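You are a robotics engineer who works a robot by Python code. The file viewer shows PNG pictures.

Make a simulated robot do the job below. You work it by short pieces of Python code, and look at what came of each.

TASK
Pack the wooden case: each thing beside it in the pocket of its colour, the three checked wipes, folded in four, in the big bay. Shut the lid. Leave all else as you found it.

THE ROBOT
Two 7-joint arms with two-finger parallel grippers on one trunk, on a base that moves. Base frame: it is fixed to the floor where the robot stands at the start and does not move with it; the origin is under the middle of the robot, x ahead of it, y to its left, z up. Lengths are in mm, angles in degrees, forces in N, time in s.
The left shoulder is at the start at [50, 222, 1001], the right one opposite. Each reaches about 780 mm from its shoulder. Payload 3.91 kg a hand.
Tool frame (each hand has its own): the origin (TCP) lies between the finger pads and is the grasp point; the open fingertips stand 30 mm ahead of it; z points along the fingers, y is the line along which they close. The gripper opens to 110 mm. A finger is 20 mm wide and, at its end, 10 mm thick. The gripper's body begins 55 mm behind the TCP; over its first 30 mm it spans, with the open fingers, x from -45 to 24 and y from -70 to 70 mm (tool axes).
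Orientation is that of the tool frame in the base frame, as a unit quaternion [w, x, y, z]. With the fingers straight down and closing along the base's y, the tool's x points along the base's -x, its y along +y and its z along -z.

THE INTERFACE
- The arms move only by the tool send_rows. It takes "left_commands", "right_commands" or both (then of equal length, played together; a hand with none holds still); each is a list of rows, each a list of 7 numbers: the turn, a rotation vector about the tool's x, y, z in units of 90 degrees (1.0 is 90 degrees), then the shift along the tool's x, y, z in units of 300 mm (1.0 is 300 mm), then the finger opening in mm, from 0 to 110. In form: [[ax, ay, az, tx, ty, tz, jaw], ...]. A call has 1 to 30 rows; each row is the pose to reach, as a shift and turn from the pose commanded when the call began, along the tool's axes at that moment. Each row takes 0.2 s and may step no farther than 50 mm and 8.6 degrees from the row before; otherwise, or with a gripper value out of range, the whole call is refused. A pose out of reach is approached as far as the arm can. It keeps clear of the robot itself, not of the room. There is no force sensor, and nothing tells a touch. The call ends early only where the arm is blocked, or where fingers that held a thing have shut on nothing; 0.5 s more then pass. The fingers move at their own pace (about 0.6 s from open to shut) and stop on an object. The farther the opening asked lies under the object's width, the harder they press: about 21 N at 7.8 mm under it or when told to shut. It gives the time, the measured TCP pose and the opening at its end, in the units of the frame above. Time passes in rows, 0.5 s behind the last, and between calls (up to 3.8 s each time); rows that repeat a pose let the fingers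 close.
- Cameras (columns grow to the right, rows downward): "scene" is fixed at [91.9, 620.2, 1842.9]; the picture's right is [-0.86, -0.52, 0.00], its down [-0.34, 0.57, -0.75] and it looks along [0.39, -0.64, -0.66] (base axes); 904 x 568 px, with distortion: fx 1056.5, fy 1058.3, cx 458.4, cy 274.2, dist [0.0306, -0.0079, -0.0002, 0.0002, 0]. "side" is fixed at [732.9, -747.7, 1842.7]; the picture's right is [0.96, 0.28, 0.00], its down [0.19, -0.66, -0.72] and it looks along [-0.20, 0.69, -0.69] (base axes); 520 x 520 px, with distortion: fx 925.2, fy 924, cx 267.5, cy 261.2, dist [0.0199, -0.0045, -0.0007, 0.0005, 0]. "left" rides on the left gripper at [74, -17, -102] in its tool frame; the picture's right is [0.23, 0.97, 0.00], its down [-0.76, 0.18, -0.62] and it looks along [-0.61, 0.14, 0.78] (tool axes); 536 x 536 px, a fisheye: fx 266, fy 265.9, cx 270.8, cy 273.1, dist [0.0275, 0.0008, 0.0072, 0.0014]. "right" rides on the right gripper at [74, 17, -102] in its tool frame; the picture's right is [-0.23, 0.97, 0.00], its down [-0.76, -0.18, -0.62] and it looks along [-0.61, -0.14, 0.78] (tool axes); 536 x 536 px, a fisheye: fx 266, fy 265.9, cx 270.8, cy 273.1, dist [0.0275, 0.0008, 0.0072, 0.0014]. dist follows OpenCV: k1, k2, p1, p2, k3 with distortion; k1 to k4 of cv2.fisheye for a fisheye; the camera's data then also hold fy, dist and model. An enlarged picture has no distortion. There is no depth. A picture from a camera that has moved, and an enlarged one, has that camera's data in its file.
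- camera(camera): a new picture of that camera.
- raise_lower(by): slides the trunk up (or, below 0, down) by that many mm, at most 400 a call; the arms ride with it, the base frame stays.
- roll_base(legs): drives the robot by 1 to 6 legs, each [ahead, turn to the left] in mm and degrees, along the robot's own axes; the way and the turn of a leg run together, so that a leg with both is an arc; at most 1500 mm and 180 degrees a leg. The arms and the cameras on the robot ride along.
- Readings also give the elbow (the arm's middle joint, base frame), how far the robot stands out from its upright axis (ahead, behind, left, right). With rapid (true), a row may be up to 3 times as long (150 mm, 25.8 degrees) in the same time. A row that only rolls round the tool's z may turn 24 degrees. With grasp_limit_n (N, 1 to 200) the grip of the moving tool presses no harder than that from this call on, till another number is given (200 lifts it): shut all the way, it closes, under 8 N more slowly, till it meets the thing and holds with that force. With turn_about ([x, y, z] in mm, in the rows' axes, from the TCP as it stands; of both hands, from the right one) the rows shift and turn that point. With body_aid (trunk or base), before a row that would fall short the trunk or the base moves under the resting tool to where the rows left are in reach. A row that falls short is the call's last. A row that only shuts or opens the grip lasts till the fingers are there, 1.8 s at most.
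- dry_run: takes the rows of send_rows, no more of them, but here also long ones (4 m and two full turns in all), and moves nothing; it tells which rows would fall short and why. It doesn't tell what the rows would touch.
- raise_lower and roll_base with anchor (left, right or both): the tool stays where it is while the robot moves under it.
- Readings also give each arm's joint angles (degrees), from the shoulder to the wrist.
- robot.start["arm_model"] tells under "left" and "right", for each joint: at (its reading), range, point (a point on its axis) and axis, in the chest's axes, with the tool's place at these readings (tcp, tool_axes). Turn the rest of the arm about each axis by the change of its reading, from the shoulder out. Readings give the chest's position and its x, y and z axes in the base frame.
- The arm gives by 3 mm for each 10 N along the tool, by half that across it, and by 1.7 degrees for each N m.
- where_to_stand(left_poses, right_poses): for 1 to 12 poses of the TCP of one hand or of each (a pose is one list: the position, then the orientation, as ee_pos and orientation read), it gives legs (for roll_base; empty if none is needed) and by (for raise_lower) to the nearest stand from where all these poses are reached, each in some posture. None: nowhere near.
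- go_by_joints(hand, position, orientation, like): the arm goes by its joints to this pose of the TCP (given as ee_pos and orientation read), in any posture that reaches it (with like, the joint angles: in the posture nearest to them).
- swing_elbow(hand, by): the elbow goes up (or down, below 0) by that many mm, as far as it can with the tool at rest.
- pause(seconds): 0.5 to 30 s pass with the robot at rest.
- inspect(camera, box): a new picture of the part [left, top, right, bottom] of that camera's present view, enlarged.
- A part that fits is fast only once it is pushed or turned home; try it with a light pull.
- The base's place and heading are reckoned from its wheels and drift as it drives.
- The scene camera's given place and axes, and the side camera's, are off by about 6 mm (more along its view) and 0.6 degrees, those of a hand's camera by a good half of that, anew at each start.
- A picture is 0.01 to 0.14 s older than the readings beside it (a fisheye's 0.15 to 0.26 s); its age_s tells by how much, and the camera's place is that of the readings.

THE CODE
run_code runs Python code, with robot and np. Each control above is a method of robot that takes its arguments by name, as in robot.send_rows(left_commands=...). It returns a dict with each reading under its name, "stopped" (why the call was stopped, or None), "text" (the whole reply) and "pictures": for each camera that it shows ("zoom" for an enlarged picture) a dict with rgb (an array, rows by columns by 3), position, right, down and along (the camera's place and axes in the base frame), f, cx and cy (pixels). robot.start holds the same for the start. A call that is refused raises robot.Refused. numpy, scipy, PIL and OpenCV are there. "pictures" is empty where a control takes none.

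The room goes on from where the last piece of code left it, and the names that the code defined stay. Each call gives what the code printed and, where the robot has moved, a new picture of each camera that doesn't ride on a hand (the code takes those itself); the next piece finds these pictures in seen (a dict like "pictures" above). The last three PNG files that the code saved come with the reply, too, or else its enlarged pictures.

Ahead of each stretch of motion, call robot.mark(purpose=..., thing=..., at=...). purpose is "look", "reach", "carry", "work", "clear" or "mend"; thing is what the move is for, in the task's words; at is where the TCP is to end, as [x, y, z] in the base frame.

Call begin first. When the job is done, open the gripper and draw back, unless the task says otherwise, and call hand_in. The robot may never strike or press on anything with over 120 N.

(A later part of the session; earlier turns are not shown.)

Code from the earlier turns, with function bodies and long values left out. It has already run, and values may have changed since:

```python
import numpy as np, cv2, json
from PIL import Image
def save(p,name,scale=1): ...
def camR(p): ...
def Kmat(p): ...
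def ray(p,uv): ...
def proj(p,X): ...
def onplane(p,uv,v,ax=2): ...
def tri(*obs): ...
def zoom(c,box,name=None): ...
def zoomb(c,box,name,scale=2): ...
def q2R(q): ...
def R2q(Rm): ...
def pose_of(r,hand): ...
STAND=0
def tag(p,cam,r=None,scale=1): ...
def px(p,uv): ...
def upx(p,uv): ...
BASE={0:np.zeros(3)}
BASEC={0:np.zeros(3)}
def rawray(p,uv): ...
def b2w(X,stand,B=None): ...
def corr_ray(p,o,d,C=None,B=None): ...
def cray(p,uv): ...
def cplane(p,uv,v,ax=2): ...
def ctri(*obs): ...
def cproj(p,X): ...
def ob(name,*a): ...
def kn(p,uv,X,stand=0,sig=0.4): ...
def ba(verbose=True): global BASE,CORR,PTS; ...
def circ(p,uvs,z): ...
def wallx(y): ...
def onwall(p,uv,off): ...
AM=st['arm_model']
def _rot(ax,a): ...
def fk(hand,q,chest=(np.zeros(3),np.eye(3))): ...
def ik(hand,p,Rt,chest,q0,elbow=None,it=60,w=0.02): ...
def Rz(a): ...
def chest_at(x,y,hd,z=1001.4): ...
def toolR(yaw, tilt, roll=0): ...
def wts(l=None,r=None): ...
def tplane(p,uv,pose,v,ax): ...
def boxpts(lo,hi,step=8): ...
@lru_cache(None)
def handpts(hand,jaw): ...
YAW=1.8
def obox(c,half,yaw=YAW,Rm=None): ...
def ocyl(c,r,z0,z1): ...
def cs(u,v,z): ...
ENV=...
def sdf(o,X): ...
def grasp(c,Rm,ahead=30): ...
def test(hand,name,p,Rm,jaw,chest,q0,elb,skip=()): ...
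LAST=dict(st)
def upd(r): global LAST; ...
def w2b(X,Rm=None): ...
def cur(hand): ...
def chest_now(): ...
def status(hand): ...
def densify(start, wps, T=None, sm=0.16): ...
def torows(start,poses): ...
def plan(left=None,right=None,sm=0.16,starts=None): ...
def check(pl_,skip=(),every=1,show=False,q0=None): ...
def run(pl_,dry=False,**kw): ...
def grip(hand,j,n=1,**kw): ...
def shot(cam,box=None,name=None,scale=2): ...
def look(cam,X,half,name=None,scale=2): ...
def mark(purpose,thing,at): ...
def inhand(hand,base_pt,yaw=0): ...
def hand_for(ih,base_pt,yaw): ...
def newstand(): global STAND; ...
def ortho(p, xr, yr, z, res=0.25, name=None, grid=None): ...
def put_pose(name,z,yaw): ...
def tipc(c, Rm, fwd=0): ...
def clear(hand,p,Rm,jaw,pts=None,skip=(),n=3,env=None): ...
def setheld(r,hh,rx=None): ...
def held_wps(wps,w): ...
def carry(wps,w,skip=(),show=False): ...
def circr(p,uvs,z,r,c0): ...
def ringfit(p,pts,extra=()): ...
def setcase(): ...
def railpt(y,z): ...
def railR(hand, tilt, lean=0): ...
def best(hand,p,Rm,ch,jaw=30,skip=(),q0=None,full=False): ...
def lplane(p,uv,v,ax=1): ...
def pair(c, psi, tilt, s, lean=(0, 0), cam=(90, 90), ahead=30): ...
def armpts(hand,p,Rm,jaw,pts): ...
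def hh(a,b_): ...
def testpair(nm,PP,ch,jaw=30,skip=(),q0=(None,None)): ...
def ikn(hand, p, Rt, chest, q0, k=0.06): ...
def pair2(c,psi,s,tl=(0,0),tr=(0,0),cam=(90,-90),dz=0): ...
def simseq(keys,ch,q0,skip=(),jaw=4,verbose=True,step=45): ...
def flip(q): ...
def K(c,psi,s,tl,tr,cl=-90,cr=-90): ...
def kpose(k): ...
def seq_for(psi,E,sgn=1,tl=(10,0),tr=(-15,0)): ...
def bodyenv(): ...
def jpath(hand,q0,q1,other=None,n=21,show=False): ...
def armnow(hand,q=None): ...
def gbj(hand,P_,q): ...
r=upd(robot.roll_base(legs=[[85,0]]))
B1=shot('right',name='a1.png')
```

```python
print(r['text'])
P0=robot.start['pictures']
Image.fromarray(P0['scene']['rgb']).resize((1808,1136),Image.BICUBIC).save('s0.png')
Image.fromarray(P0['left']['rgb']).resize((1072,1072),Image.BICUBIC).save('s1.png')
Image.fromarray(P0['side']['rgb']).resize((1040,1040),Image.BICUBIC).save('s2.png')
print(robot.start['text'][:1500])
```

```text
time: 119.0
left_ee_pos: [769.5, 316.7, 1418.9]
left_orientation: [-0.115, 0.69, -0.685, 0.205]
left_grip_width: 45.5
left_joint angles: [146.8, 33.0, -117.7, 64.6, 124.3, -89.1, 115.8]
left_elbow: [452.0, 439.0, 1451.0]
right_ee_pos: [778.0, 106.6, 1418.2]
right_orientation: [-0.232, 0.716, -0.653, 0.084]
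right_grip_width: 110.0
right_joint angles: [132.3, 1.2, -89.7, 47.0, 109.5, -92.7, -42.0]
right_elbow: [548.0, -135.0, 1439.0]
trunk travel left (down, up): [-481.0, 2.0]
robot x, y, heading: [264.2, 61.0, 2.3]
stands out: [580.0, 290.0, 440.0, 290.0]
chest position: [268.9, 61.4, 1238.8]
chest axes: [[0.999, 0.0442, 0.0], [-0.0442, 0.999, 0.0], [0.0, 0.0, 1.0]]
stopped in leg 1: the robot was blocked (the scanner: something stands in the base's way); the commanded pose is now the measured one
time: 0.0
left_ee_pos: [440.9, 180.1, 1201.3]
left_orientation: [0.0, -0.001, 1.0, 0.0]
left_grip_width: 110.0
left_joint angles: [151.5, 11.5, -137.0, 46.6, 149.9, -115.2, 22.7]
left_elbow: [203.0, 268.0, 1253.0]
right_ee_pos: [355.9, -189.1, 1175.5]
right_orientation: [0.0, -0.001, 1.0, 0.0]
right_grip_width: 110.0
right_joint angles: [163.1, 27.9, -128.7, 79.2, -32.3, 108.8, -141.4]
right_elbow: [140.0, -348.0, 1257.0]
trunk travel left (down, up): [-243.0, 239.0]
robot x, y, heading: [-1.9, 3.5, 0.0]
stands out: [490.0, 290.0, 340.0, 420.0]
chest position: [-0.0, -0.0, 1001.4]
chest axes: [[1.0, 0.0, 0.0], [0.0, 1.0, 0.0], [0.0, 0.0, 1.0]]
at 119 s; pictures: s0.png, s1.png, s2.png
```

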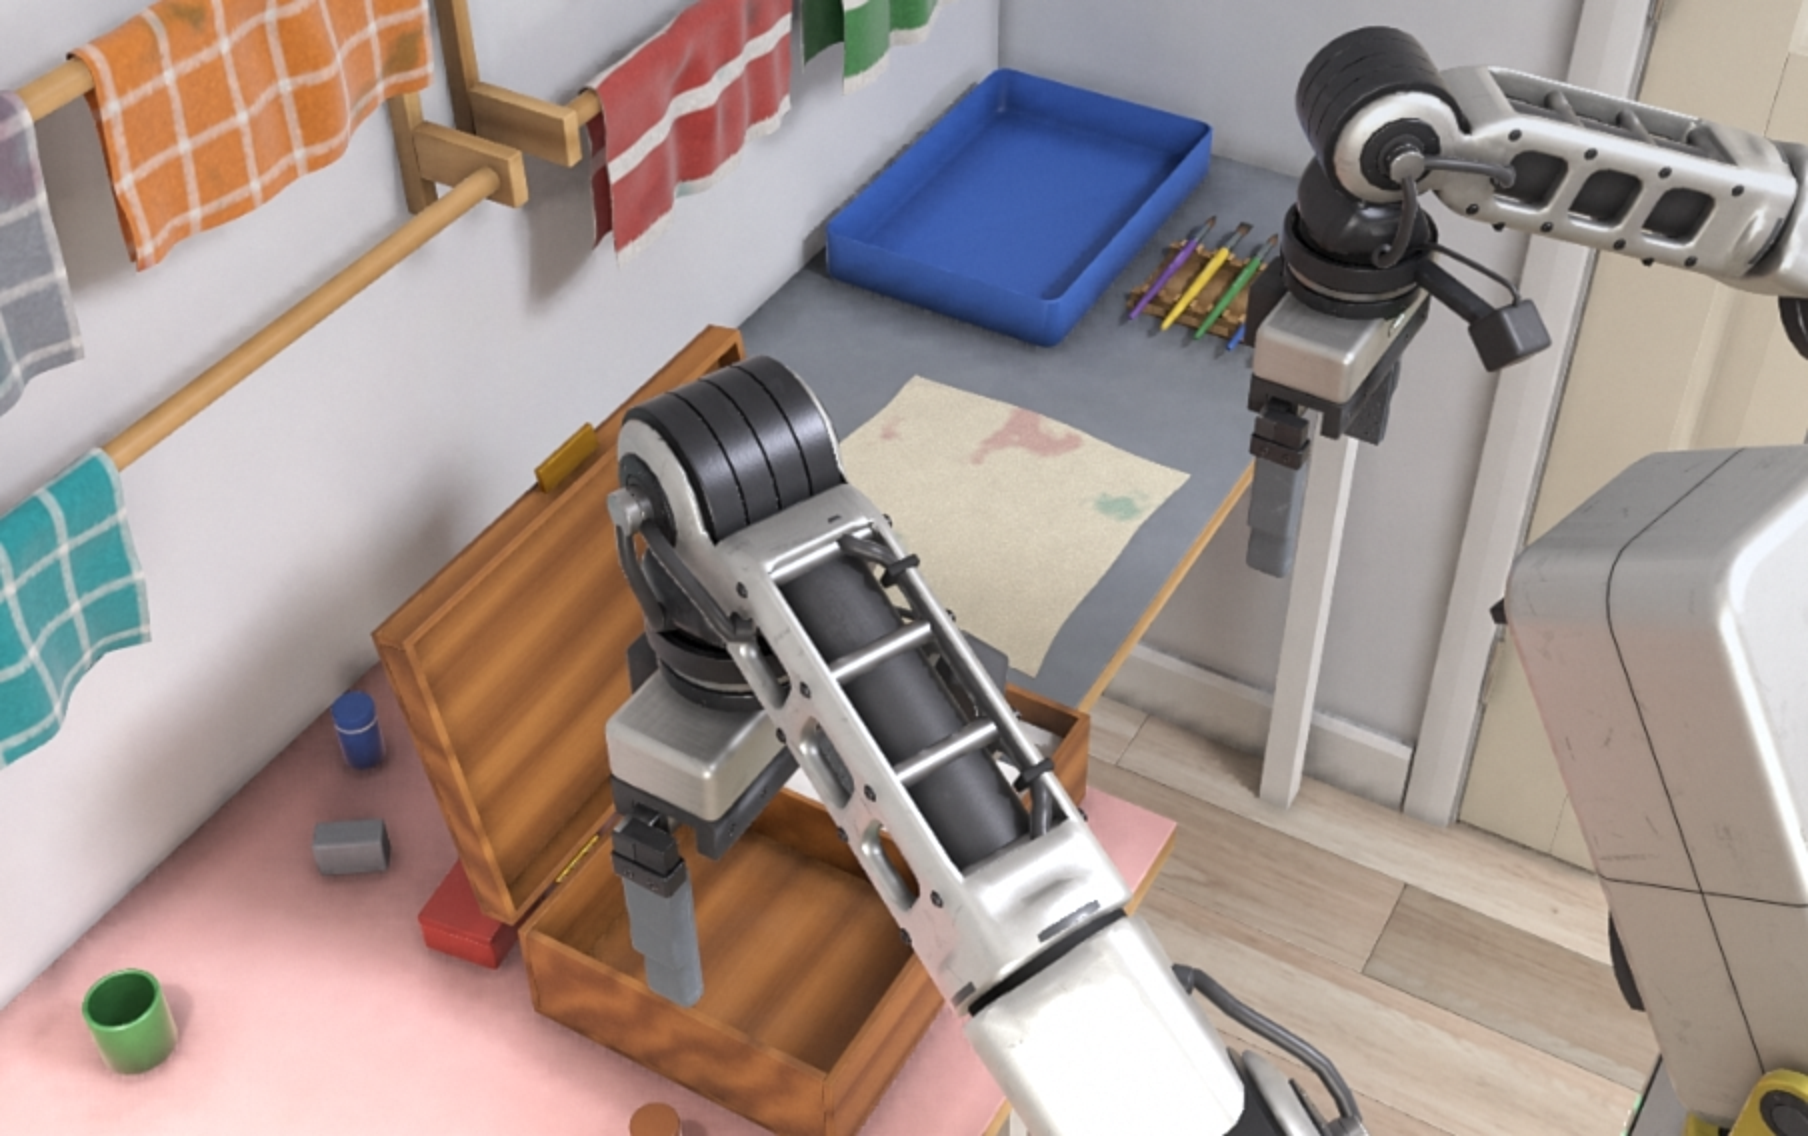

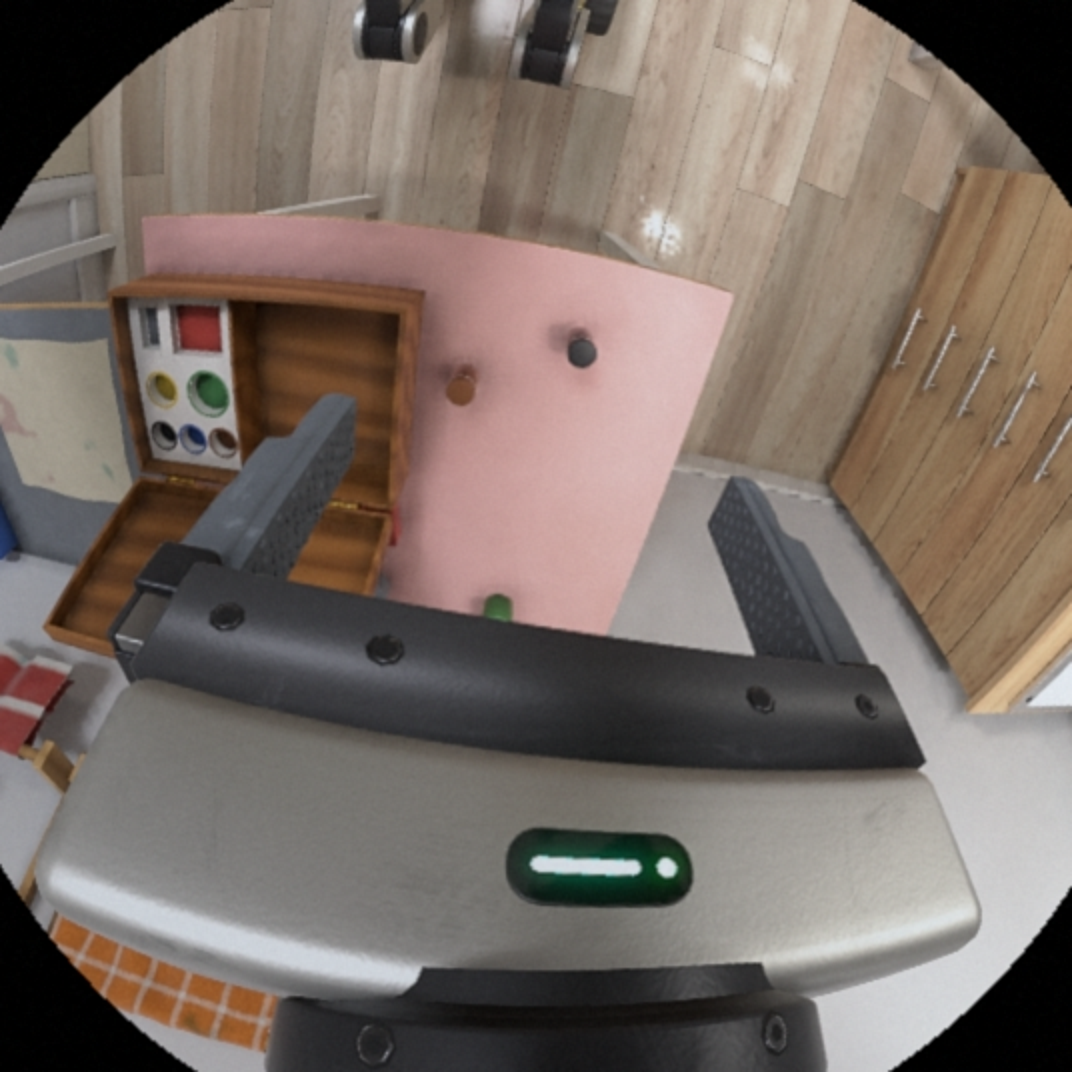

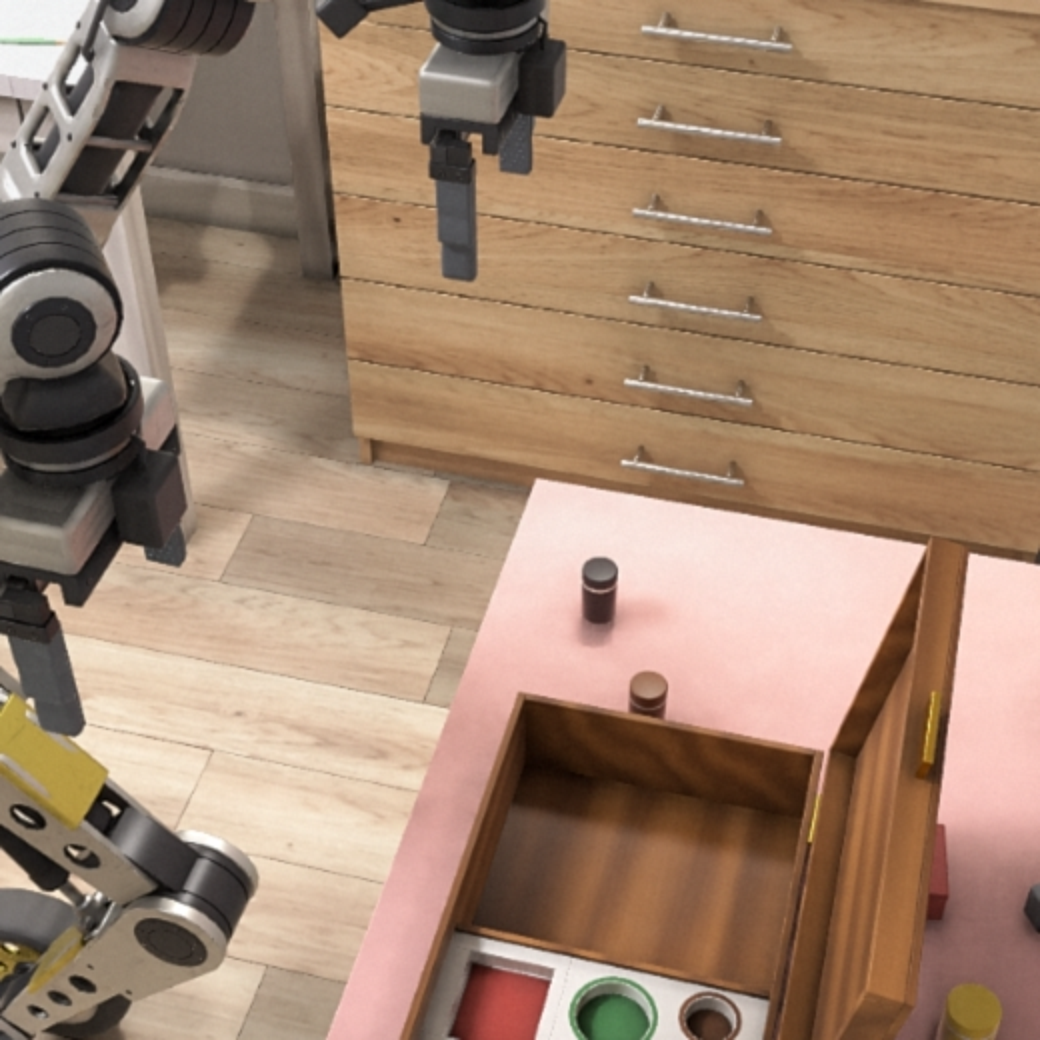

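```python
ch=chest_now(); qL=np.array(LAST['left_joint angles']); qR=np.array(LAST['right_joint angles'])
def reach_tab(hand,y,z,tilts,leans,cam,q0,ch=ch,past=4):
    sg=1 if hand=='left' else -1
    for ln in leans:
        s=''
        for t in tilts:
            Rm=toolR(YAW,t,0)@_rot([1,0,0],np.radians(sg*ln))@Rz(cam)
            tip=railpt(y,z)+toolR(YAW,t,0)[:,2]*past
            q=np.array(q0,float)
            for _ in range(6): q,e,pts=ikn(hand,tip-30*Rm[:,2],Rm,ch,q)
            Rg_=AM[hand]['Rg']; mg=np.minimum(q-Rg_[:,0],Rg_[:,1]-q)
            s+=' | t%d e%3.0f j4 %3.0f m%3.0f(j%d)'%(t,e,q[3],np.delete(mg,3).min(),[1,2,3,5,6,7][np.delete(mg,3).argmin()])
        print(hand,'y',y,'z',z,'lean',ln,s)
T=[24,28,32,36,40,45]
reach_tab('left',304,1340,T,[0,8],-90,qL); reach_tab('right',112,1340,T,[5,12,20,28],-90,qR)
reach_tab('left',320,1140,T,[0],-90,qL); reach_tab('right',128,1140,T,[5,12,20],-90,qR)
reach_tab('left',33,1340,T,[8,15,22],-90,qL); reach_tab('right',-159,1340,T,[0,8],-90,qR)
```

```text
left y 304 z 1340 lean 0  | t24 e  2 j4  11 m 21(j6) | t28 e  0 j4  32 m 28(j3) | t32 e  0 j4  43 m 28(j3) | t36 e  0 j4  52 m 28(j3) | t40 e  0 j4  59 m 27(j3) | t45 e  0 j4  67 m 26(j3)
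left y 304 z 1340 lean 8  | t24 e  2 j4   9 m 22(j6) | t28 e  0 j4  31 m 30(j3) | t32 e  0 j4  43 m 30(j3) | t36 e  0 j4  51 m 29(j3) | t40 e  0 j4  59 m 29(j3) | t45 e  0 j4  66 m 28(j3)
right y 112 z 1340 lean 5  | t24 e 42 j4  32 m 17(j2) | t28 e 32 j4  32 m 17(j2) | t32 e 14 j4  17 m  9(j2) | t36 e  3 j4  13 m  6(j2) | t40 e  0 j4  29 m 14(j2) | t45 e  0 j4  43 m 19(j2)
right y 112 z 1340 lean 12  | t24 e 35 j4  32 m 18(j2) | t28 e 25 j4  32 m 14(j2) | t32 e  7 j4  17 m 11(j2) | t36 e  0 j4  24 m 14(j2) | t40 e  0 j4  38 m 20(j2) | t45 e  0 j4  48 m 25(j2)
right y 112 z 1340 lean 20  | t24 e 28 j4  32 m 15(j2) | t28 e 10 j4  17 m 14(j2) | t32 e  0 j4  16 m 14(j2) | t36 e  0 j4  34 m 22(j2) | t40 e  0 j4  44 m 26(j2) | t45 e  0 j4  53 m 30(j2)
right y 112 z 1340 lean 28  | t24 e 14 j4  18 m 17(j2) | t28 e  3 j4  11 m 14(j2) | t32 e  0 j4  28 m 22(j2) | t36 e  0 j4  39 m 27(j2) | t40 e  0 j4  47 m 31(j2) | t45 e  0 j4  55 m 34(j2)
left y 320 z 1140 lean 0  | t24 e  0 j4  64 m 24(j3) | t28 e  0 j4  70 m 23(j3) | t32 e  0 j4  75 m 22(j3) | t36 e  0 j4  80 m 21(j3) | t40 e  0 j4  84 m 20(j3) | t45 e  0 j4  89 m 19(j3)
right y 128 z 1140 lean 5  | t24 e  0 j4  33 m 13(j2) | t28 e  0 j4  43 m 17(j2) | t32 e  0 j4  50 m 20(j2) | t36 e  0 j4  56 m 22(j2) | t40 e  0 j4  62 m 23(j2) | t45 e  0 j4  67 m 24(j2)
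right y 128 z 1140 lean 12  | t24 e  0 j4  41 m 20(j2) | t28 e  0 j4  49 m 23(j2) | t32 e  0 j4  55 m 25(j2) | t36 e  0 j4  61 m 27(j2) | t40 e  0 j4  66 m 28(j2) | t45 e  0 j4  71 m 29(j2)
right y 128 z 1140 lean 20  | t24 e  0 j4  47 m 26(j2) | t28 e  0 j4  54 m 28(j2) | t32 e  0 j4  59 m 30(j2) | t36 e  0 j4  64 m 32(j2) | t40 e  0 j4  69 m 34(j2) | t45 e  0 j4  74 m 35(j2)
left y 33 z 1340 lean 8  | t24 e 83 j4  43 m 27(j2) | t28 e 40 j4  30 m 17(j2) | t32 e 26 j4  33 m 11(j2) | t36 e  9 j4  19 m  9(j2) | t40 e  0 j4  24 m  9(j2) | t45 e  0 j4  39 m 15(j2)
left y 33 z 1340 lean 15  | t24 e 47 j4  28 m 19(j2) | t28 e 32 j4  30 m 18(j2) | t32 e 10 j4  17 m 10(j2) | t36 e  0 j4  16 m  9(j2) | t40 e  0 j4  34 m 16(j2) | t45 e  0 j4  45 m 20(j2)
left y 33 z 1340 lean 22  | t24 e 36 j4  27 m 20(j2) | t28 e 20 j4  29 m 17(j2) | t32 e  3 j4  12 m 10(j2) | t36 e  0 j4  29 m 17(j2) | t40 e  0 j4  40 m 21(j2) | t45 e  0 j4  50 m 25(j2)
right y -159 z 1340 lean 0  | t24 e  1 j4   6 m 19(j6) | t28 e  0 j4  33 m 25(j6) | t32 e  0 j4  44 m 29(j6) | t36 e  0 j4  53 m 34(j6) | t40 e  0 j4  60 m 38(j6) | t45 e  0 j4  67 m 42(j6)
right y -159 z 1340 lean 8  | t24 e  2 j4   5 m 19(j6) | t28 e  0 j4  31 m 26(j6) | t32 e  0 j4  43 m 30(j6) | t36 e  0 j4  51 m 35(j6) | t40 e  0 j4  59 m 39(j6) | t45 e  0 j4  66 m 45(j6)
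at 119 s; pictures: none, as the robot has not moved
```

```python
def seq2(psi,E,sgn=1,tl=(10,0),tr=(-15,0)):
    S=seq_for(psi,E,sgn,tl,tr)
    return [('now',K((788,208,1392),YAW,100,(26,8),(26,12))),('rail',K((910,208,1337),YAW,96,(36,5),(36,16))),('off',K((760,208,1400),YAW,96,(34,5),(34,14))),('out',K((700,215,1200),-25,96,(15,5),(10,5)))]+S[2:]
_=simseq(seq2(-75,(555,195)),ch,(qL,qR),skip=('greyw','table','railU'))
```

```text
rail    l e  0 m 28 [ 133.   25. -119.   52.  116.  -72.  111.] [ 518.  401. 1420.] (42.6, 'fing', 'brk4') 
        r e  0 m 19 [121.  -4. -93.  31. 103. -75. -57.] [ 580. -109. 1388.] (32.3, 'fing', 'orange') 89.0
off     l e  0 m 17 [ 153.   39. -116.   81.  117.  -84.  125.] [ 422.  464. 1450.] (44.5, 'fing', 'brk4') 
        r e  0 m 25 [136.   9. -89.  66. 107. -85. -32.] [ 534. -180. 1451.] (43.0, 'fing', 'orange') 86.0
out     l e  0 m 20 [ 134.   49. -118.   94.  119.  -79.  102.] [ 460.  504. 1377.] (103.3, 'body', 'brk4') 
        r e  0 m 27 [128.   5. -99.  89. 117. -85.  18.] [ 562. -157. 1422.] (143.3, 'fing', 'orange') 69.0
lay0    l e  0 m 28 [  93.   22. -119.   76.  105.  -54.   61.] [ 589.  392. 1243.] (48.7, 'body', 'lidL') 
        r e  0 m 21 [ 101.    6. -126.  105.   96.  -39.   79.] [ 621. -164. 1283.] (54.8, 'fing', 'cL') 47.0
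lay1    l e  0 m 25 [  79.   39. -121.   74.  101.  -44.   44.] [ 540.  468. 1183.] (60.5, 'drum', 'teal') 
        r e  0 m  3 [  74.  -20. -125.   68.   89.  -43.   79.] [ 581.  -30. 1153.] (66.9, 'fing', 'cL') 47.0
up      l e  0 m 25 [  90.   53. -121.  107.   90.  -52.   19.] [ 497.  518. 1230.] (98.5, 'drum', 'teal') 
        r e  0 m  6 [  94.   -1. -124.  108.   72.  -51.   58.] [ 623. -126. 1246.] (49.5, 'fing', 'cL') 47.0
pinch   l e  0 m 20 [  68.   54. -126.  124.   28.  -46.   20.] [ 474.  521. 1157.] (141.9, 'body', 'cL') 
        r e  0 m 15 [  81.   -2. -132.   97.   57.  -38.   17.] [ 616. -122. 1179.] (10.8, 'body', 'cL') 57.0
lift    l e  0 m  9 [ 116.   64. -107.  126.  103.  -74.  -23.] [ 436.  550. 1296.] (155.0, 'body', 'cL') 
        r e  0 m 18 [ 111.    8. -103.   96.  108.  -64.  -14.] [ 606. -169. 1342.] (33.5, 'body', 'cL') 57.0
over    l e  0 m 17 [116.  19. -98. 114. 112. -67.   2.] [ 569.  370. 1361.] (132.3, 'fing', 'lidT') 
        r e  0 m 14 [ 121.   57. -105.  130.  115.  -75.  -20.] [ 490. -392. 1327.] (98.2, 'fing', 'lidT') 57.0
hang    l e  0 m 21 [ 108.   15. -108.  123.   98.  -55.   14.] [ 588.  353. 1325.] (134.6, 'body', 'lidT') 
        r e  0 m  4 [ 111.   59. -115.  140.   97.  -64.  -12.] [ 497. -398. 1291.] (134.6, 'body', 'lidT') 57.0
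turn    l e  0 m 24 [  97.   10. -123.  106.   70.  -46.   14.] [ 605.  329. 1263.] (30.0, 'body', 'lidL') 
        r e  0 m  7 [  93.   49. -122.  121.   65.  -48.  -11.] [ 540. -367. 1239.] (47.6, 'body', 'lidP') 57.0
end     l e  0 m 19 [  77.    6. -128.  111.   41.  -53.   37.] [ 598.  309. 1161.] (9.0, 'fing', 'cfloor') 
        r e  0 m 17 [  69.   51. -124.  126.   31.  -49.    9.] [ 518. -372. 1156.] (9.0, 'fing', 'cfloor') 57.0
at 119 s; pictures: none, as the robot has not moved
```

```python
def cyl_edges(p,fn,ys,r):
    o=cray(p,(100,100))[0]; out=[[],[]]
    for y in ys:
        c=fn(y); ax=fn(y+1)-c; ax/=np.linalg.norm(ax); d=c-o; d-=ax*(d@ax); D=np.linalg.norm(d); d/=D; n=np.cross(ax,d)
        for k,s in enumerate((1,-1)): out[k].append(c+r*(s*n*np.sqrt(1-(r/D)**2)-d*r/D))
    return [cproj(p,np.array(e)) for e in out]
def overlay(p,name,curves,pts=()):
    sc=p['scale']; im=cv2.resize(p['rgb'],None,fx=sc,fy=sc,interpolation=cv2.INTER_CUBIC)
    for c in curves:
        for uv in c:
            if np.all(np.isfinite(uv)) and np.abs(uv).max()<5000: cv2.circle(im,(int(round(uv[0])),int(round(uv[1]))),1,(255,0,0),-1)
    for uv in pts: cv2.drawMarker(im,(int(round(uv[0])),int(round(uv[1]))),(0,255,0),0,10,1)
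    Image.fromarray(im).save(name)
Z0=look('left',railpt(320,1340),70); Z1=look('right',railpt(80,1340),70)
for p,nm in ((Z0,'a0.png'),(Z1,'a1.png')):
    overlay(p,nm,cyl_edges(p,lambda y:railpt(y,1340),np.arange(0,380,5),10))
```

```text
at 119 s; pictures: a0.png, a1.png
```

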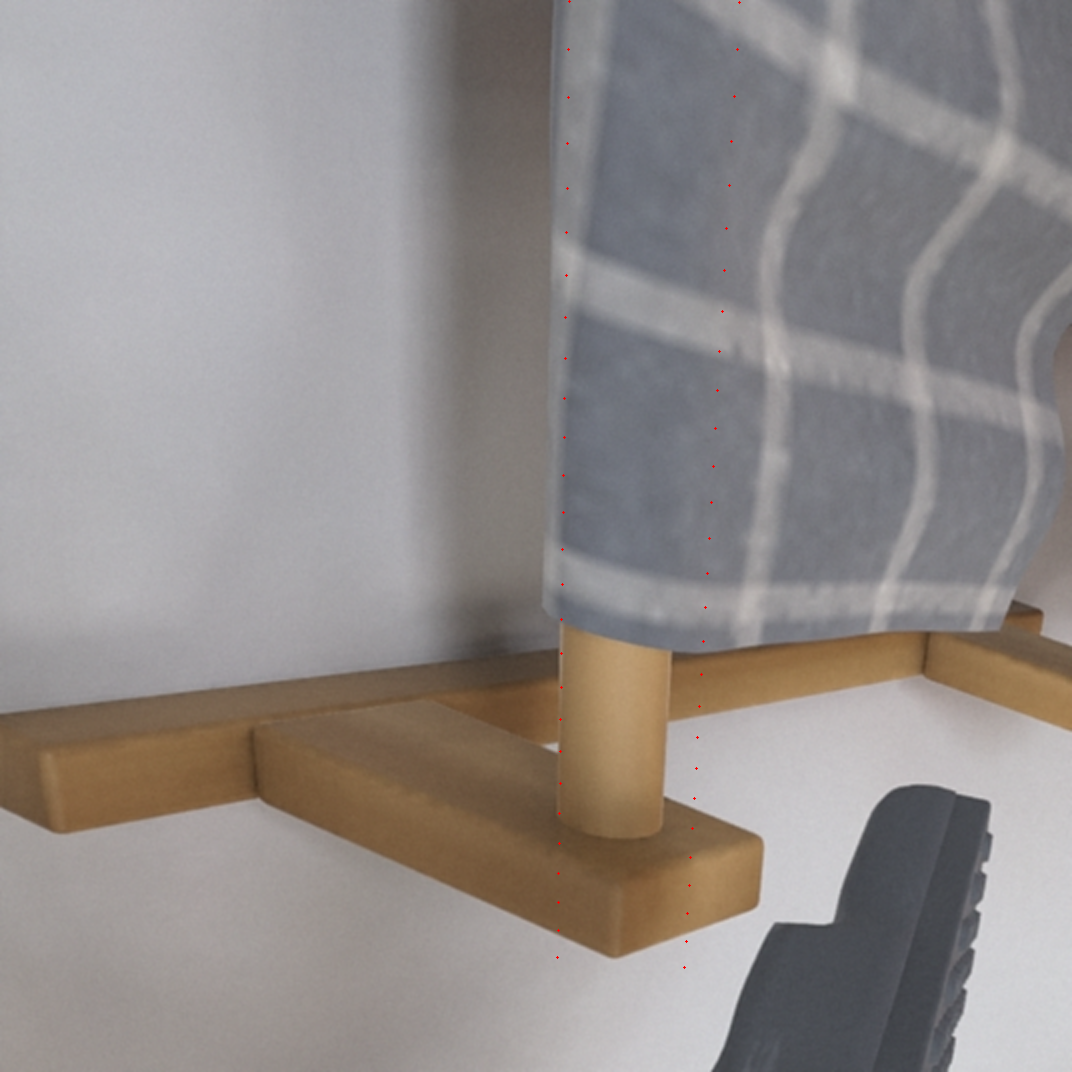

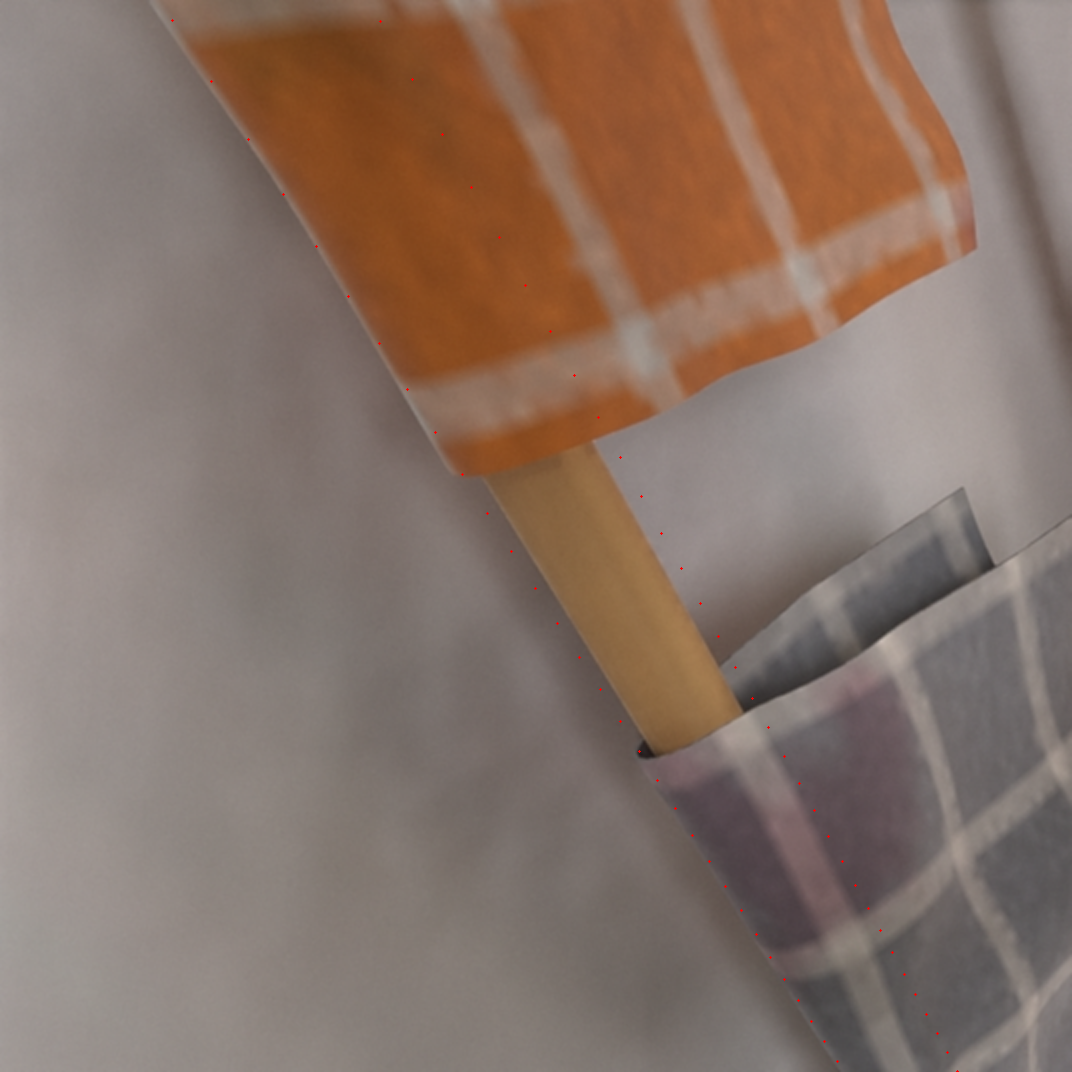

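```python
def railK(yc,z,back,tilt=36,ll=5,lr=14,s=96,cl=-90):
    c=railpt(yc,z)-toolR(YAW,tilt,0)[:,2]*back
    return K(c,YAW,s,(tilt,ll),(tilt,lr),cl,-90)
def kplan(keys,sm=0.16):
    # keys: (k, jaw or (jl,jr), speed)
    L=[];R_=[]
    for k,j,v in keys:
        (pl_,Rl),(pr,Rr2)=kpose(k); j=j if isinstance(j,tuple) else (j,j)
        L.append((pl_,Rl,j[0],v)); R_.append((pr,Rr2,j[1],v))
    return plan(left=L,right=R_,sm=sm)
k=railK(208,1341,36)
pl=kplan([(k,42,120)])
check(pl,skip=('greyw',)); run(pl,dry=True)
```

```text
left 7 rows; worst [((27.9, 'fing', 'railU'), 6), ((28.7, 'fing', 'railU'), 5), ((33.0, 'fing', 'railU'), 4)] end q [ 137.   25. -119.   53.  118.  -75.  111.]
right 7 rows; worst [((26.7, 'fing', 'railU'), 6), ((27.6, 'fing', 'railU'), 5), ((31.8, 'fing', 'railU'), 4)] end q [125.  -5. -93.  30. 103. -80. -56.]
every row is in reach
at 119 s; pictures: scene, side
```

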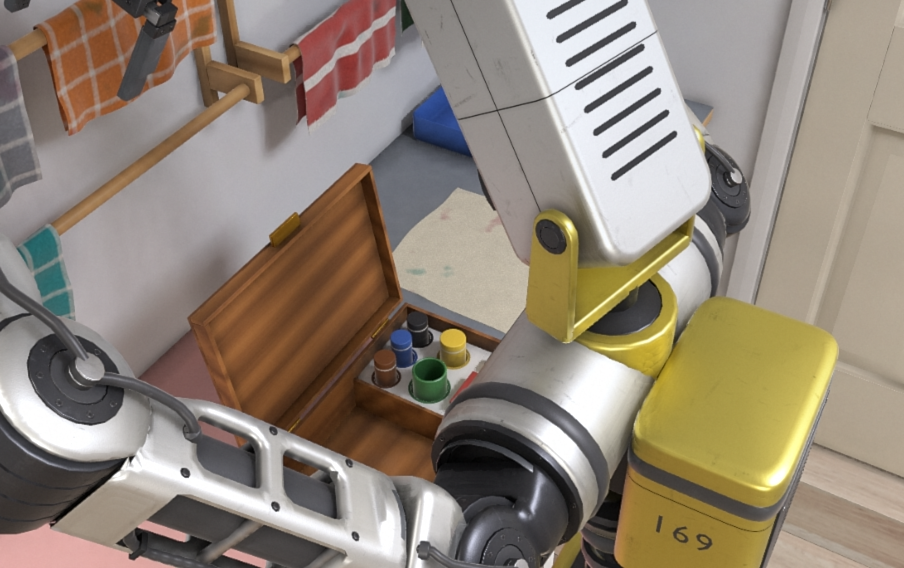

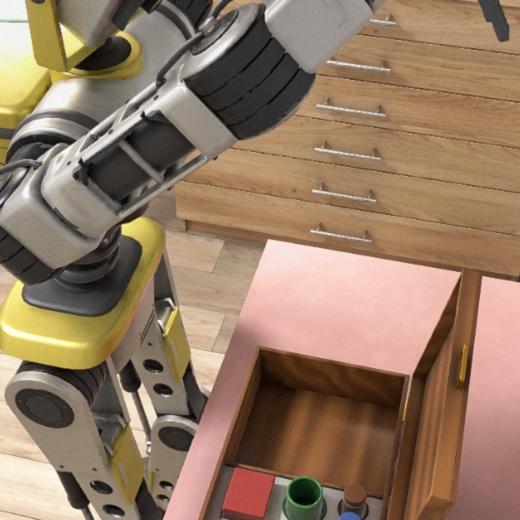

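```python
mark('reach','grey checked wipe',kpose(railK(208,1341,-4))[0][0])
run(pl)
Z2=look('left',railpt(315,1345),90); Z3=look('right',railpt(95,1345),90)
for p,nm in ((Z2,'a0.png'),(Z3,'a1.png')):
    overlay(p,nm,cyl_edges(p,lambda y:railpt(y,1340),np.arange(0,380,5),8))
```

```text
left err [ 0.2 -0.7  0.6] deg [-0.2 -0.  -0. ]
left p [ 867.3  304.7 1394.9] tip [ 885.   302.5 1370.7] z [ 0.59 -0.07 -0.81] y [-0.81 -0.03 -0.59] grip 42.7 q [137.0, 24.8, -119.0, 52.5, 118.2, -75.5, 111.4] elb [500.0, 403.0, 1435.0] chest [268.9, 61.3, 1238.4] t 120.7
right err [0.4 0.2 0.2] deg [-0.   0.1  0.1]
right p [ 874.4  103.8 1393.9] tip [ 891.2  111.6 1370.3] z [ 0.56  0.26 -0.79] y [-0.81 -0.03 -0.59] grip 41.8 q [124.2, -6.0, -90.2, 28.4, 100.9, -80.7, -56.6] elb [569.0, -97.0, 1404.0] chest [268.9, 61.3, 1238.4] t 120.7
at 121 s; pictures: scene, side, a0.png, a1.png
```

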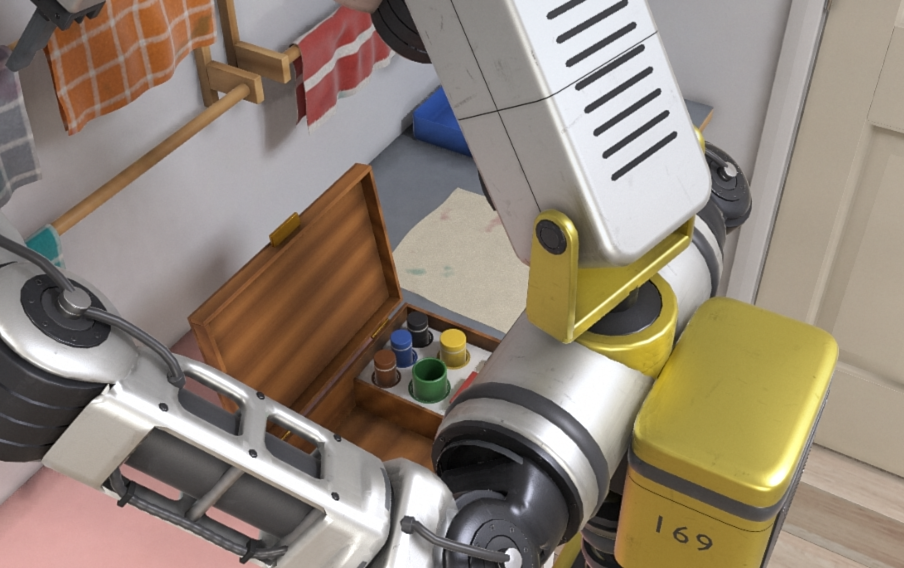

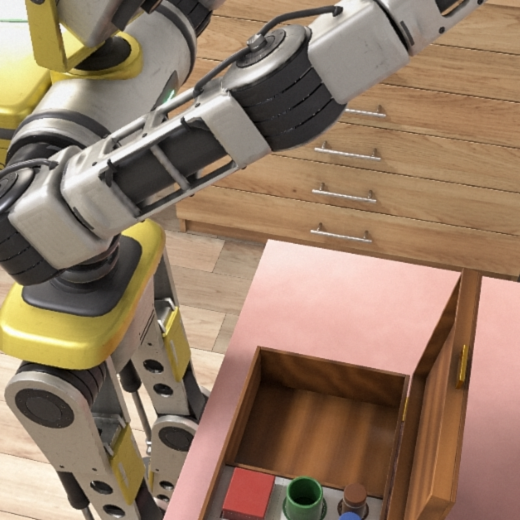

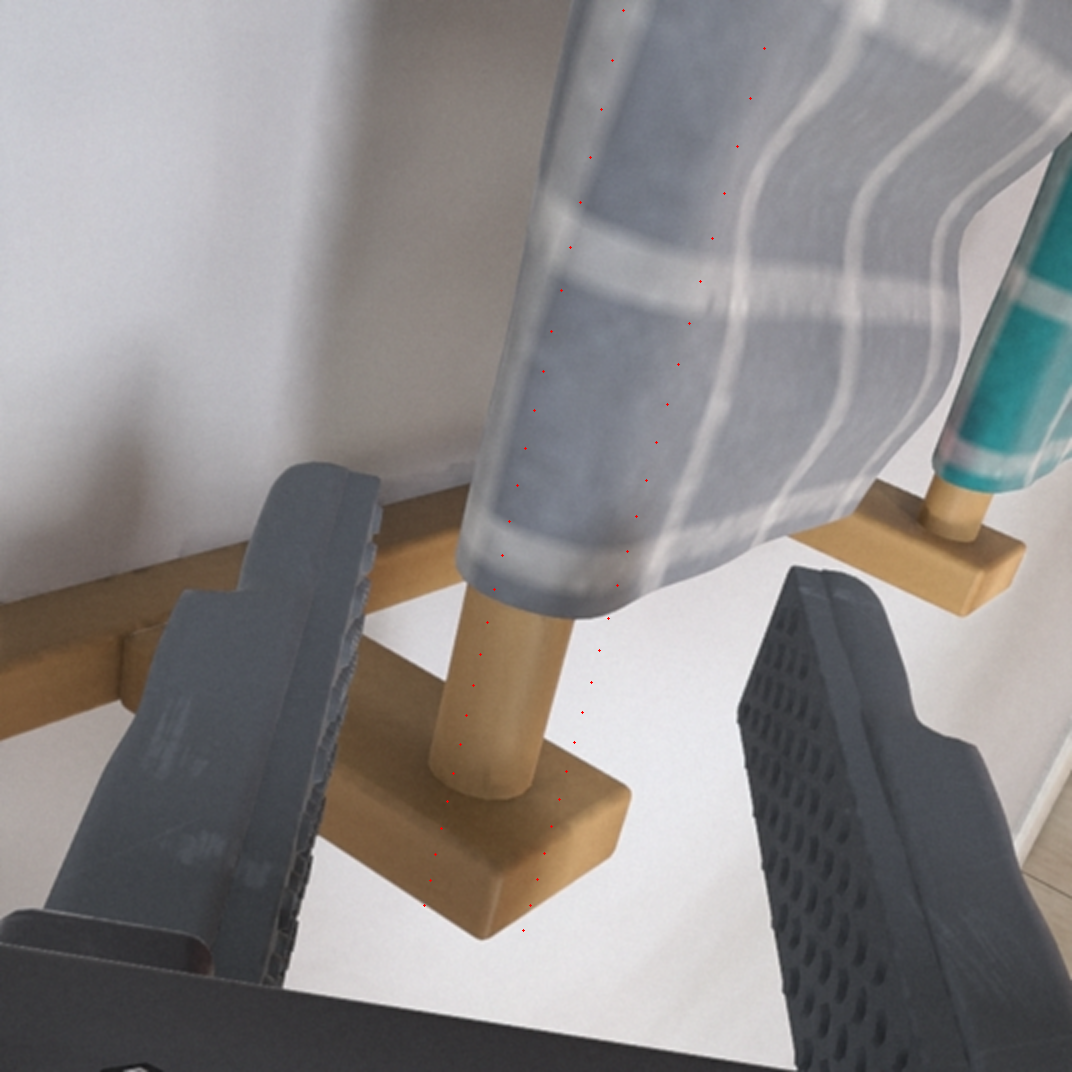

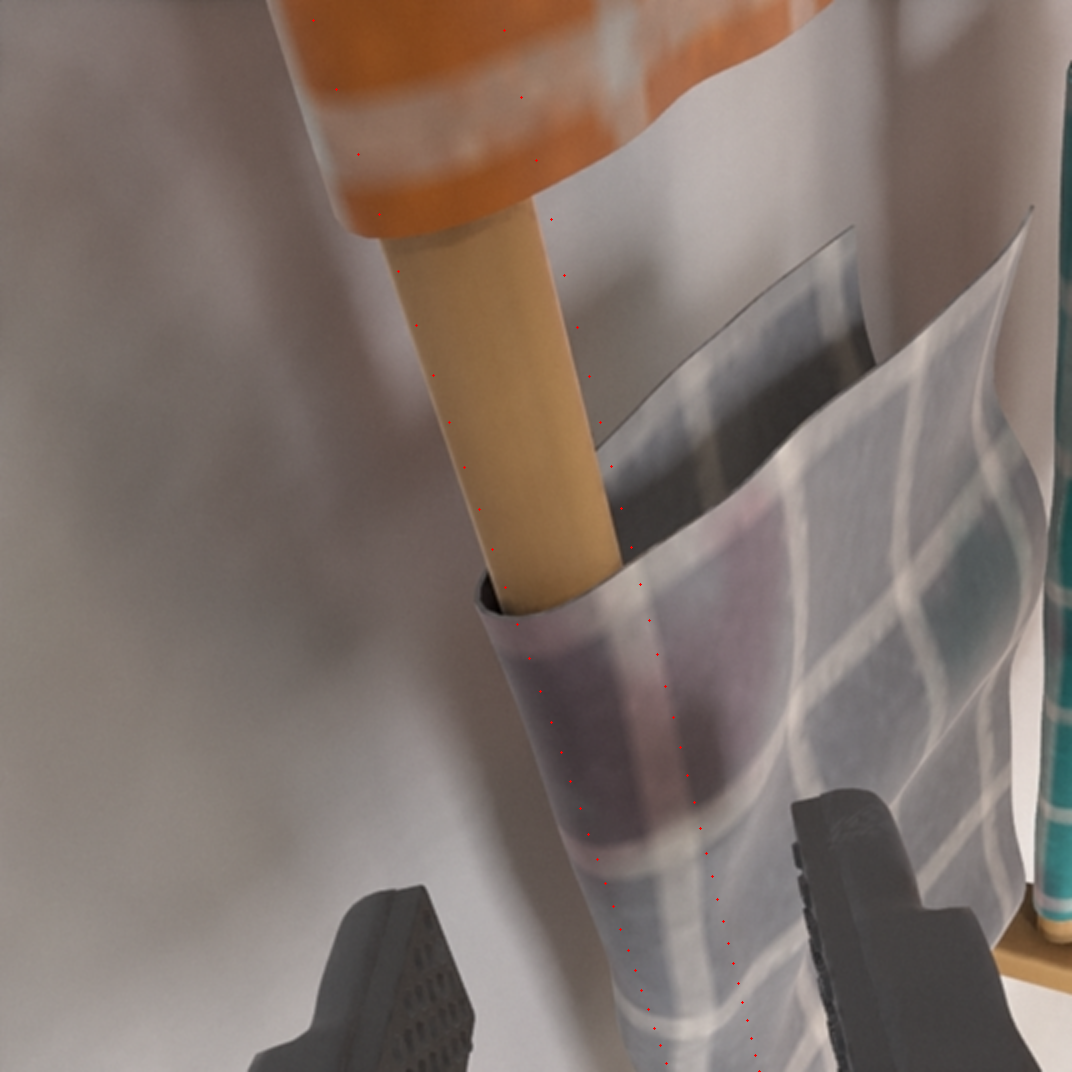

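```python
from scipy.optimize import least_squares
def fit_rail(obs,z0=1340,r=None):
    ax=np.array([-0.0315,1,0]); ax/=np.linalg.norm(ax)
    def res(v):
        c=railpt(0,z0)+[v[0],0,v[1]]; o_=[]
        for p,uv in obs:
            o,d=cray(p,uv); n=np.cross(d,ax); n/=np.linalg.norm(n); o_.append(abs((o-c)@n)-(r or v[2]))
        return o_
    s=least_squares(res,[0,0,8.]); return s.x.round(2),np.round(s.fun,2)
oL=[(Z0,u) for u in [(562,640),(557,800),(671,660),(664,800)]]+[(Z2,u) for u in [(465,595),(432,750),(570,630),(535,775)]]
oR=[(Z1,u) for u in [(490,485),(645,742),(597,445),(738,700)]]+[(Z3,u) for u in [(385,250),(497,600),(534,205),(620,555)]]
print(fit_rail(oL)); print(fit_rail(oR))
print('left end',ctri((Z0,(600,640)),(Z2,(560,616))), cplane(Z2,(520,606),1352))
print('right end',ctri((Z1,(740,718)),(Z3,(620,570))), cplane(Z3,(530,616),1351))
print('back corner',ctri((Z1,(963,488)),(Z3,(853,226))))
print('front corner',ctri((B1,(478,237)),(Z3,(1032,207))))
print('orange corner',cplane(Z3,(400,238),1351))
```

```text
(array([ 8.04, -5.44,  8.07]), array([-0.18,  0.28,  0.07,  0.01, -0.08, -0.01, -0.23,  0.14]))
(array([ 5.72, -4.37,  8.19]), array([-0.42,  0.44,  0.12, -0.08, -0.47,  0.45,  0.12, -0.16]))
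left end (array([ 897.9,  316.5, 1353. ]), [2.2, 2.2]) [ 903.1  316.3 1352. ]
right end (array([ 907.4,   91.7, 1336.2]), [0.6, 0.6]) [ 910.41   89.19 1351.  ]
back corner (array([ 923.5,   94. , 1240.7]), [0.4, 0.4])
front corner (array([ 905.5,  104.1, 1211.9]), [1.0, 1.0])
orange corner [ 912.41   49.88 1351.  ]
at 121 s; pictures: none, as the robot has not moved
```

```python
def railpt(y,z): return np.array([920.7-0.0235*y,y,z])
ZU=1335.1
for nm,z in (('railU',ZU),):
    print(ENV[nm])
def railK(yc,z,back,tilt=36,ll=5,lr=14,s=96,cl=-90):
    c=railpt(yc,z)-toolR(1.35,tilt,0)[:,2]*back
    return K(c,1.35,s,(tilt,ll),(tilt,lr),cl,-90)
print(cplane(Z2,(520,606),1346),cplane(Z3,(530,616),1346))
k1=railK(206.5,ZU,22,42,4,11,94); k2=railK(206.5,ZU,-5,42,4,11,94)
pl=kplan([(k1,42,80),(k2,42,45)])
check(pl,skip=('greyw','railU'))
mark('reach','grey checked wipe',kpose(k2)[0][0])
run(pl)
Z4=look('left',railpt(305,1345),80,'a0.png'); Z5=look('right',railpt(105,1345),80,'a1.png')
```

```text
('b', array([ 912.75,   65.79, 1340.  ]), array([ 10., 300.,  10.]), array([[ 1.  , -0.03,  0.  ],
       [ 0.03,  1.  ,  0.  ],
       [ 0.  ,  0.  ,  1.  ]]))
[ 906.59  319.58 1346.  ] [ 915.31   93.44 1346.  ]
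left 7 rows; worst [((39.8, 'fing', 'wall'), 6), ((40.3, 'fing', 'wall'), 5), ((42.9, 'fing', 'wall'), 4)] end q [ 134.   27. -122.   60.  112.  -63.  116.]
right 7 rows; worst [((35.9, 'fing', 'orange'), 6), ((36.0, 'fing', 'orange'), 5), ((36.7, 'fing', 'orange'), 4)] end q [121.  -3. -95.  39.  95. -71. -49.]
left err [-0.1  1.  -0.6] deg [ 0.1  0.2 -0.1]
left p [ 896.8  303.2 1353. ] tip [ 916.8  301.6 1330.7] z [ 0.67 -0.05 -0.74] y [-0.74 -0.01 -0.67] grip 42.7 q [133.8, 27.4, -121.0, 60.3, 111.9, -63.2, 116.0] elb [507.0, 415.9, 1420.0] chest [269.0, 61.4, 1238.9] t 122.5
right err [-0.4 -0.6 -0.5] deg [ 0.3 -0.  -0.3]
right p [ 901.5  105.8 1352.8] tip [ 921.1  112.  1331. ] z [ 0.65  0.21 -0.73] y [-0.74 -0.01 -0.67] grip 41.8 q [121.6, -2.3, -97.7, 40.2, 96.7, -70.1, -48.1] elb [581.0, -116.0, 1392.0] chest [269.0, 61.4, 1238.9] t 122.5
at 123 s; pictures: scene, side, a0.png, a1.png
```

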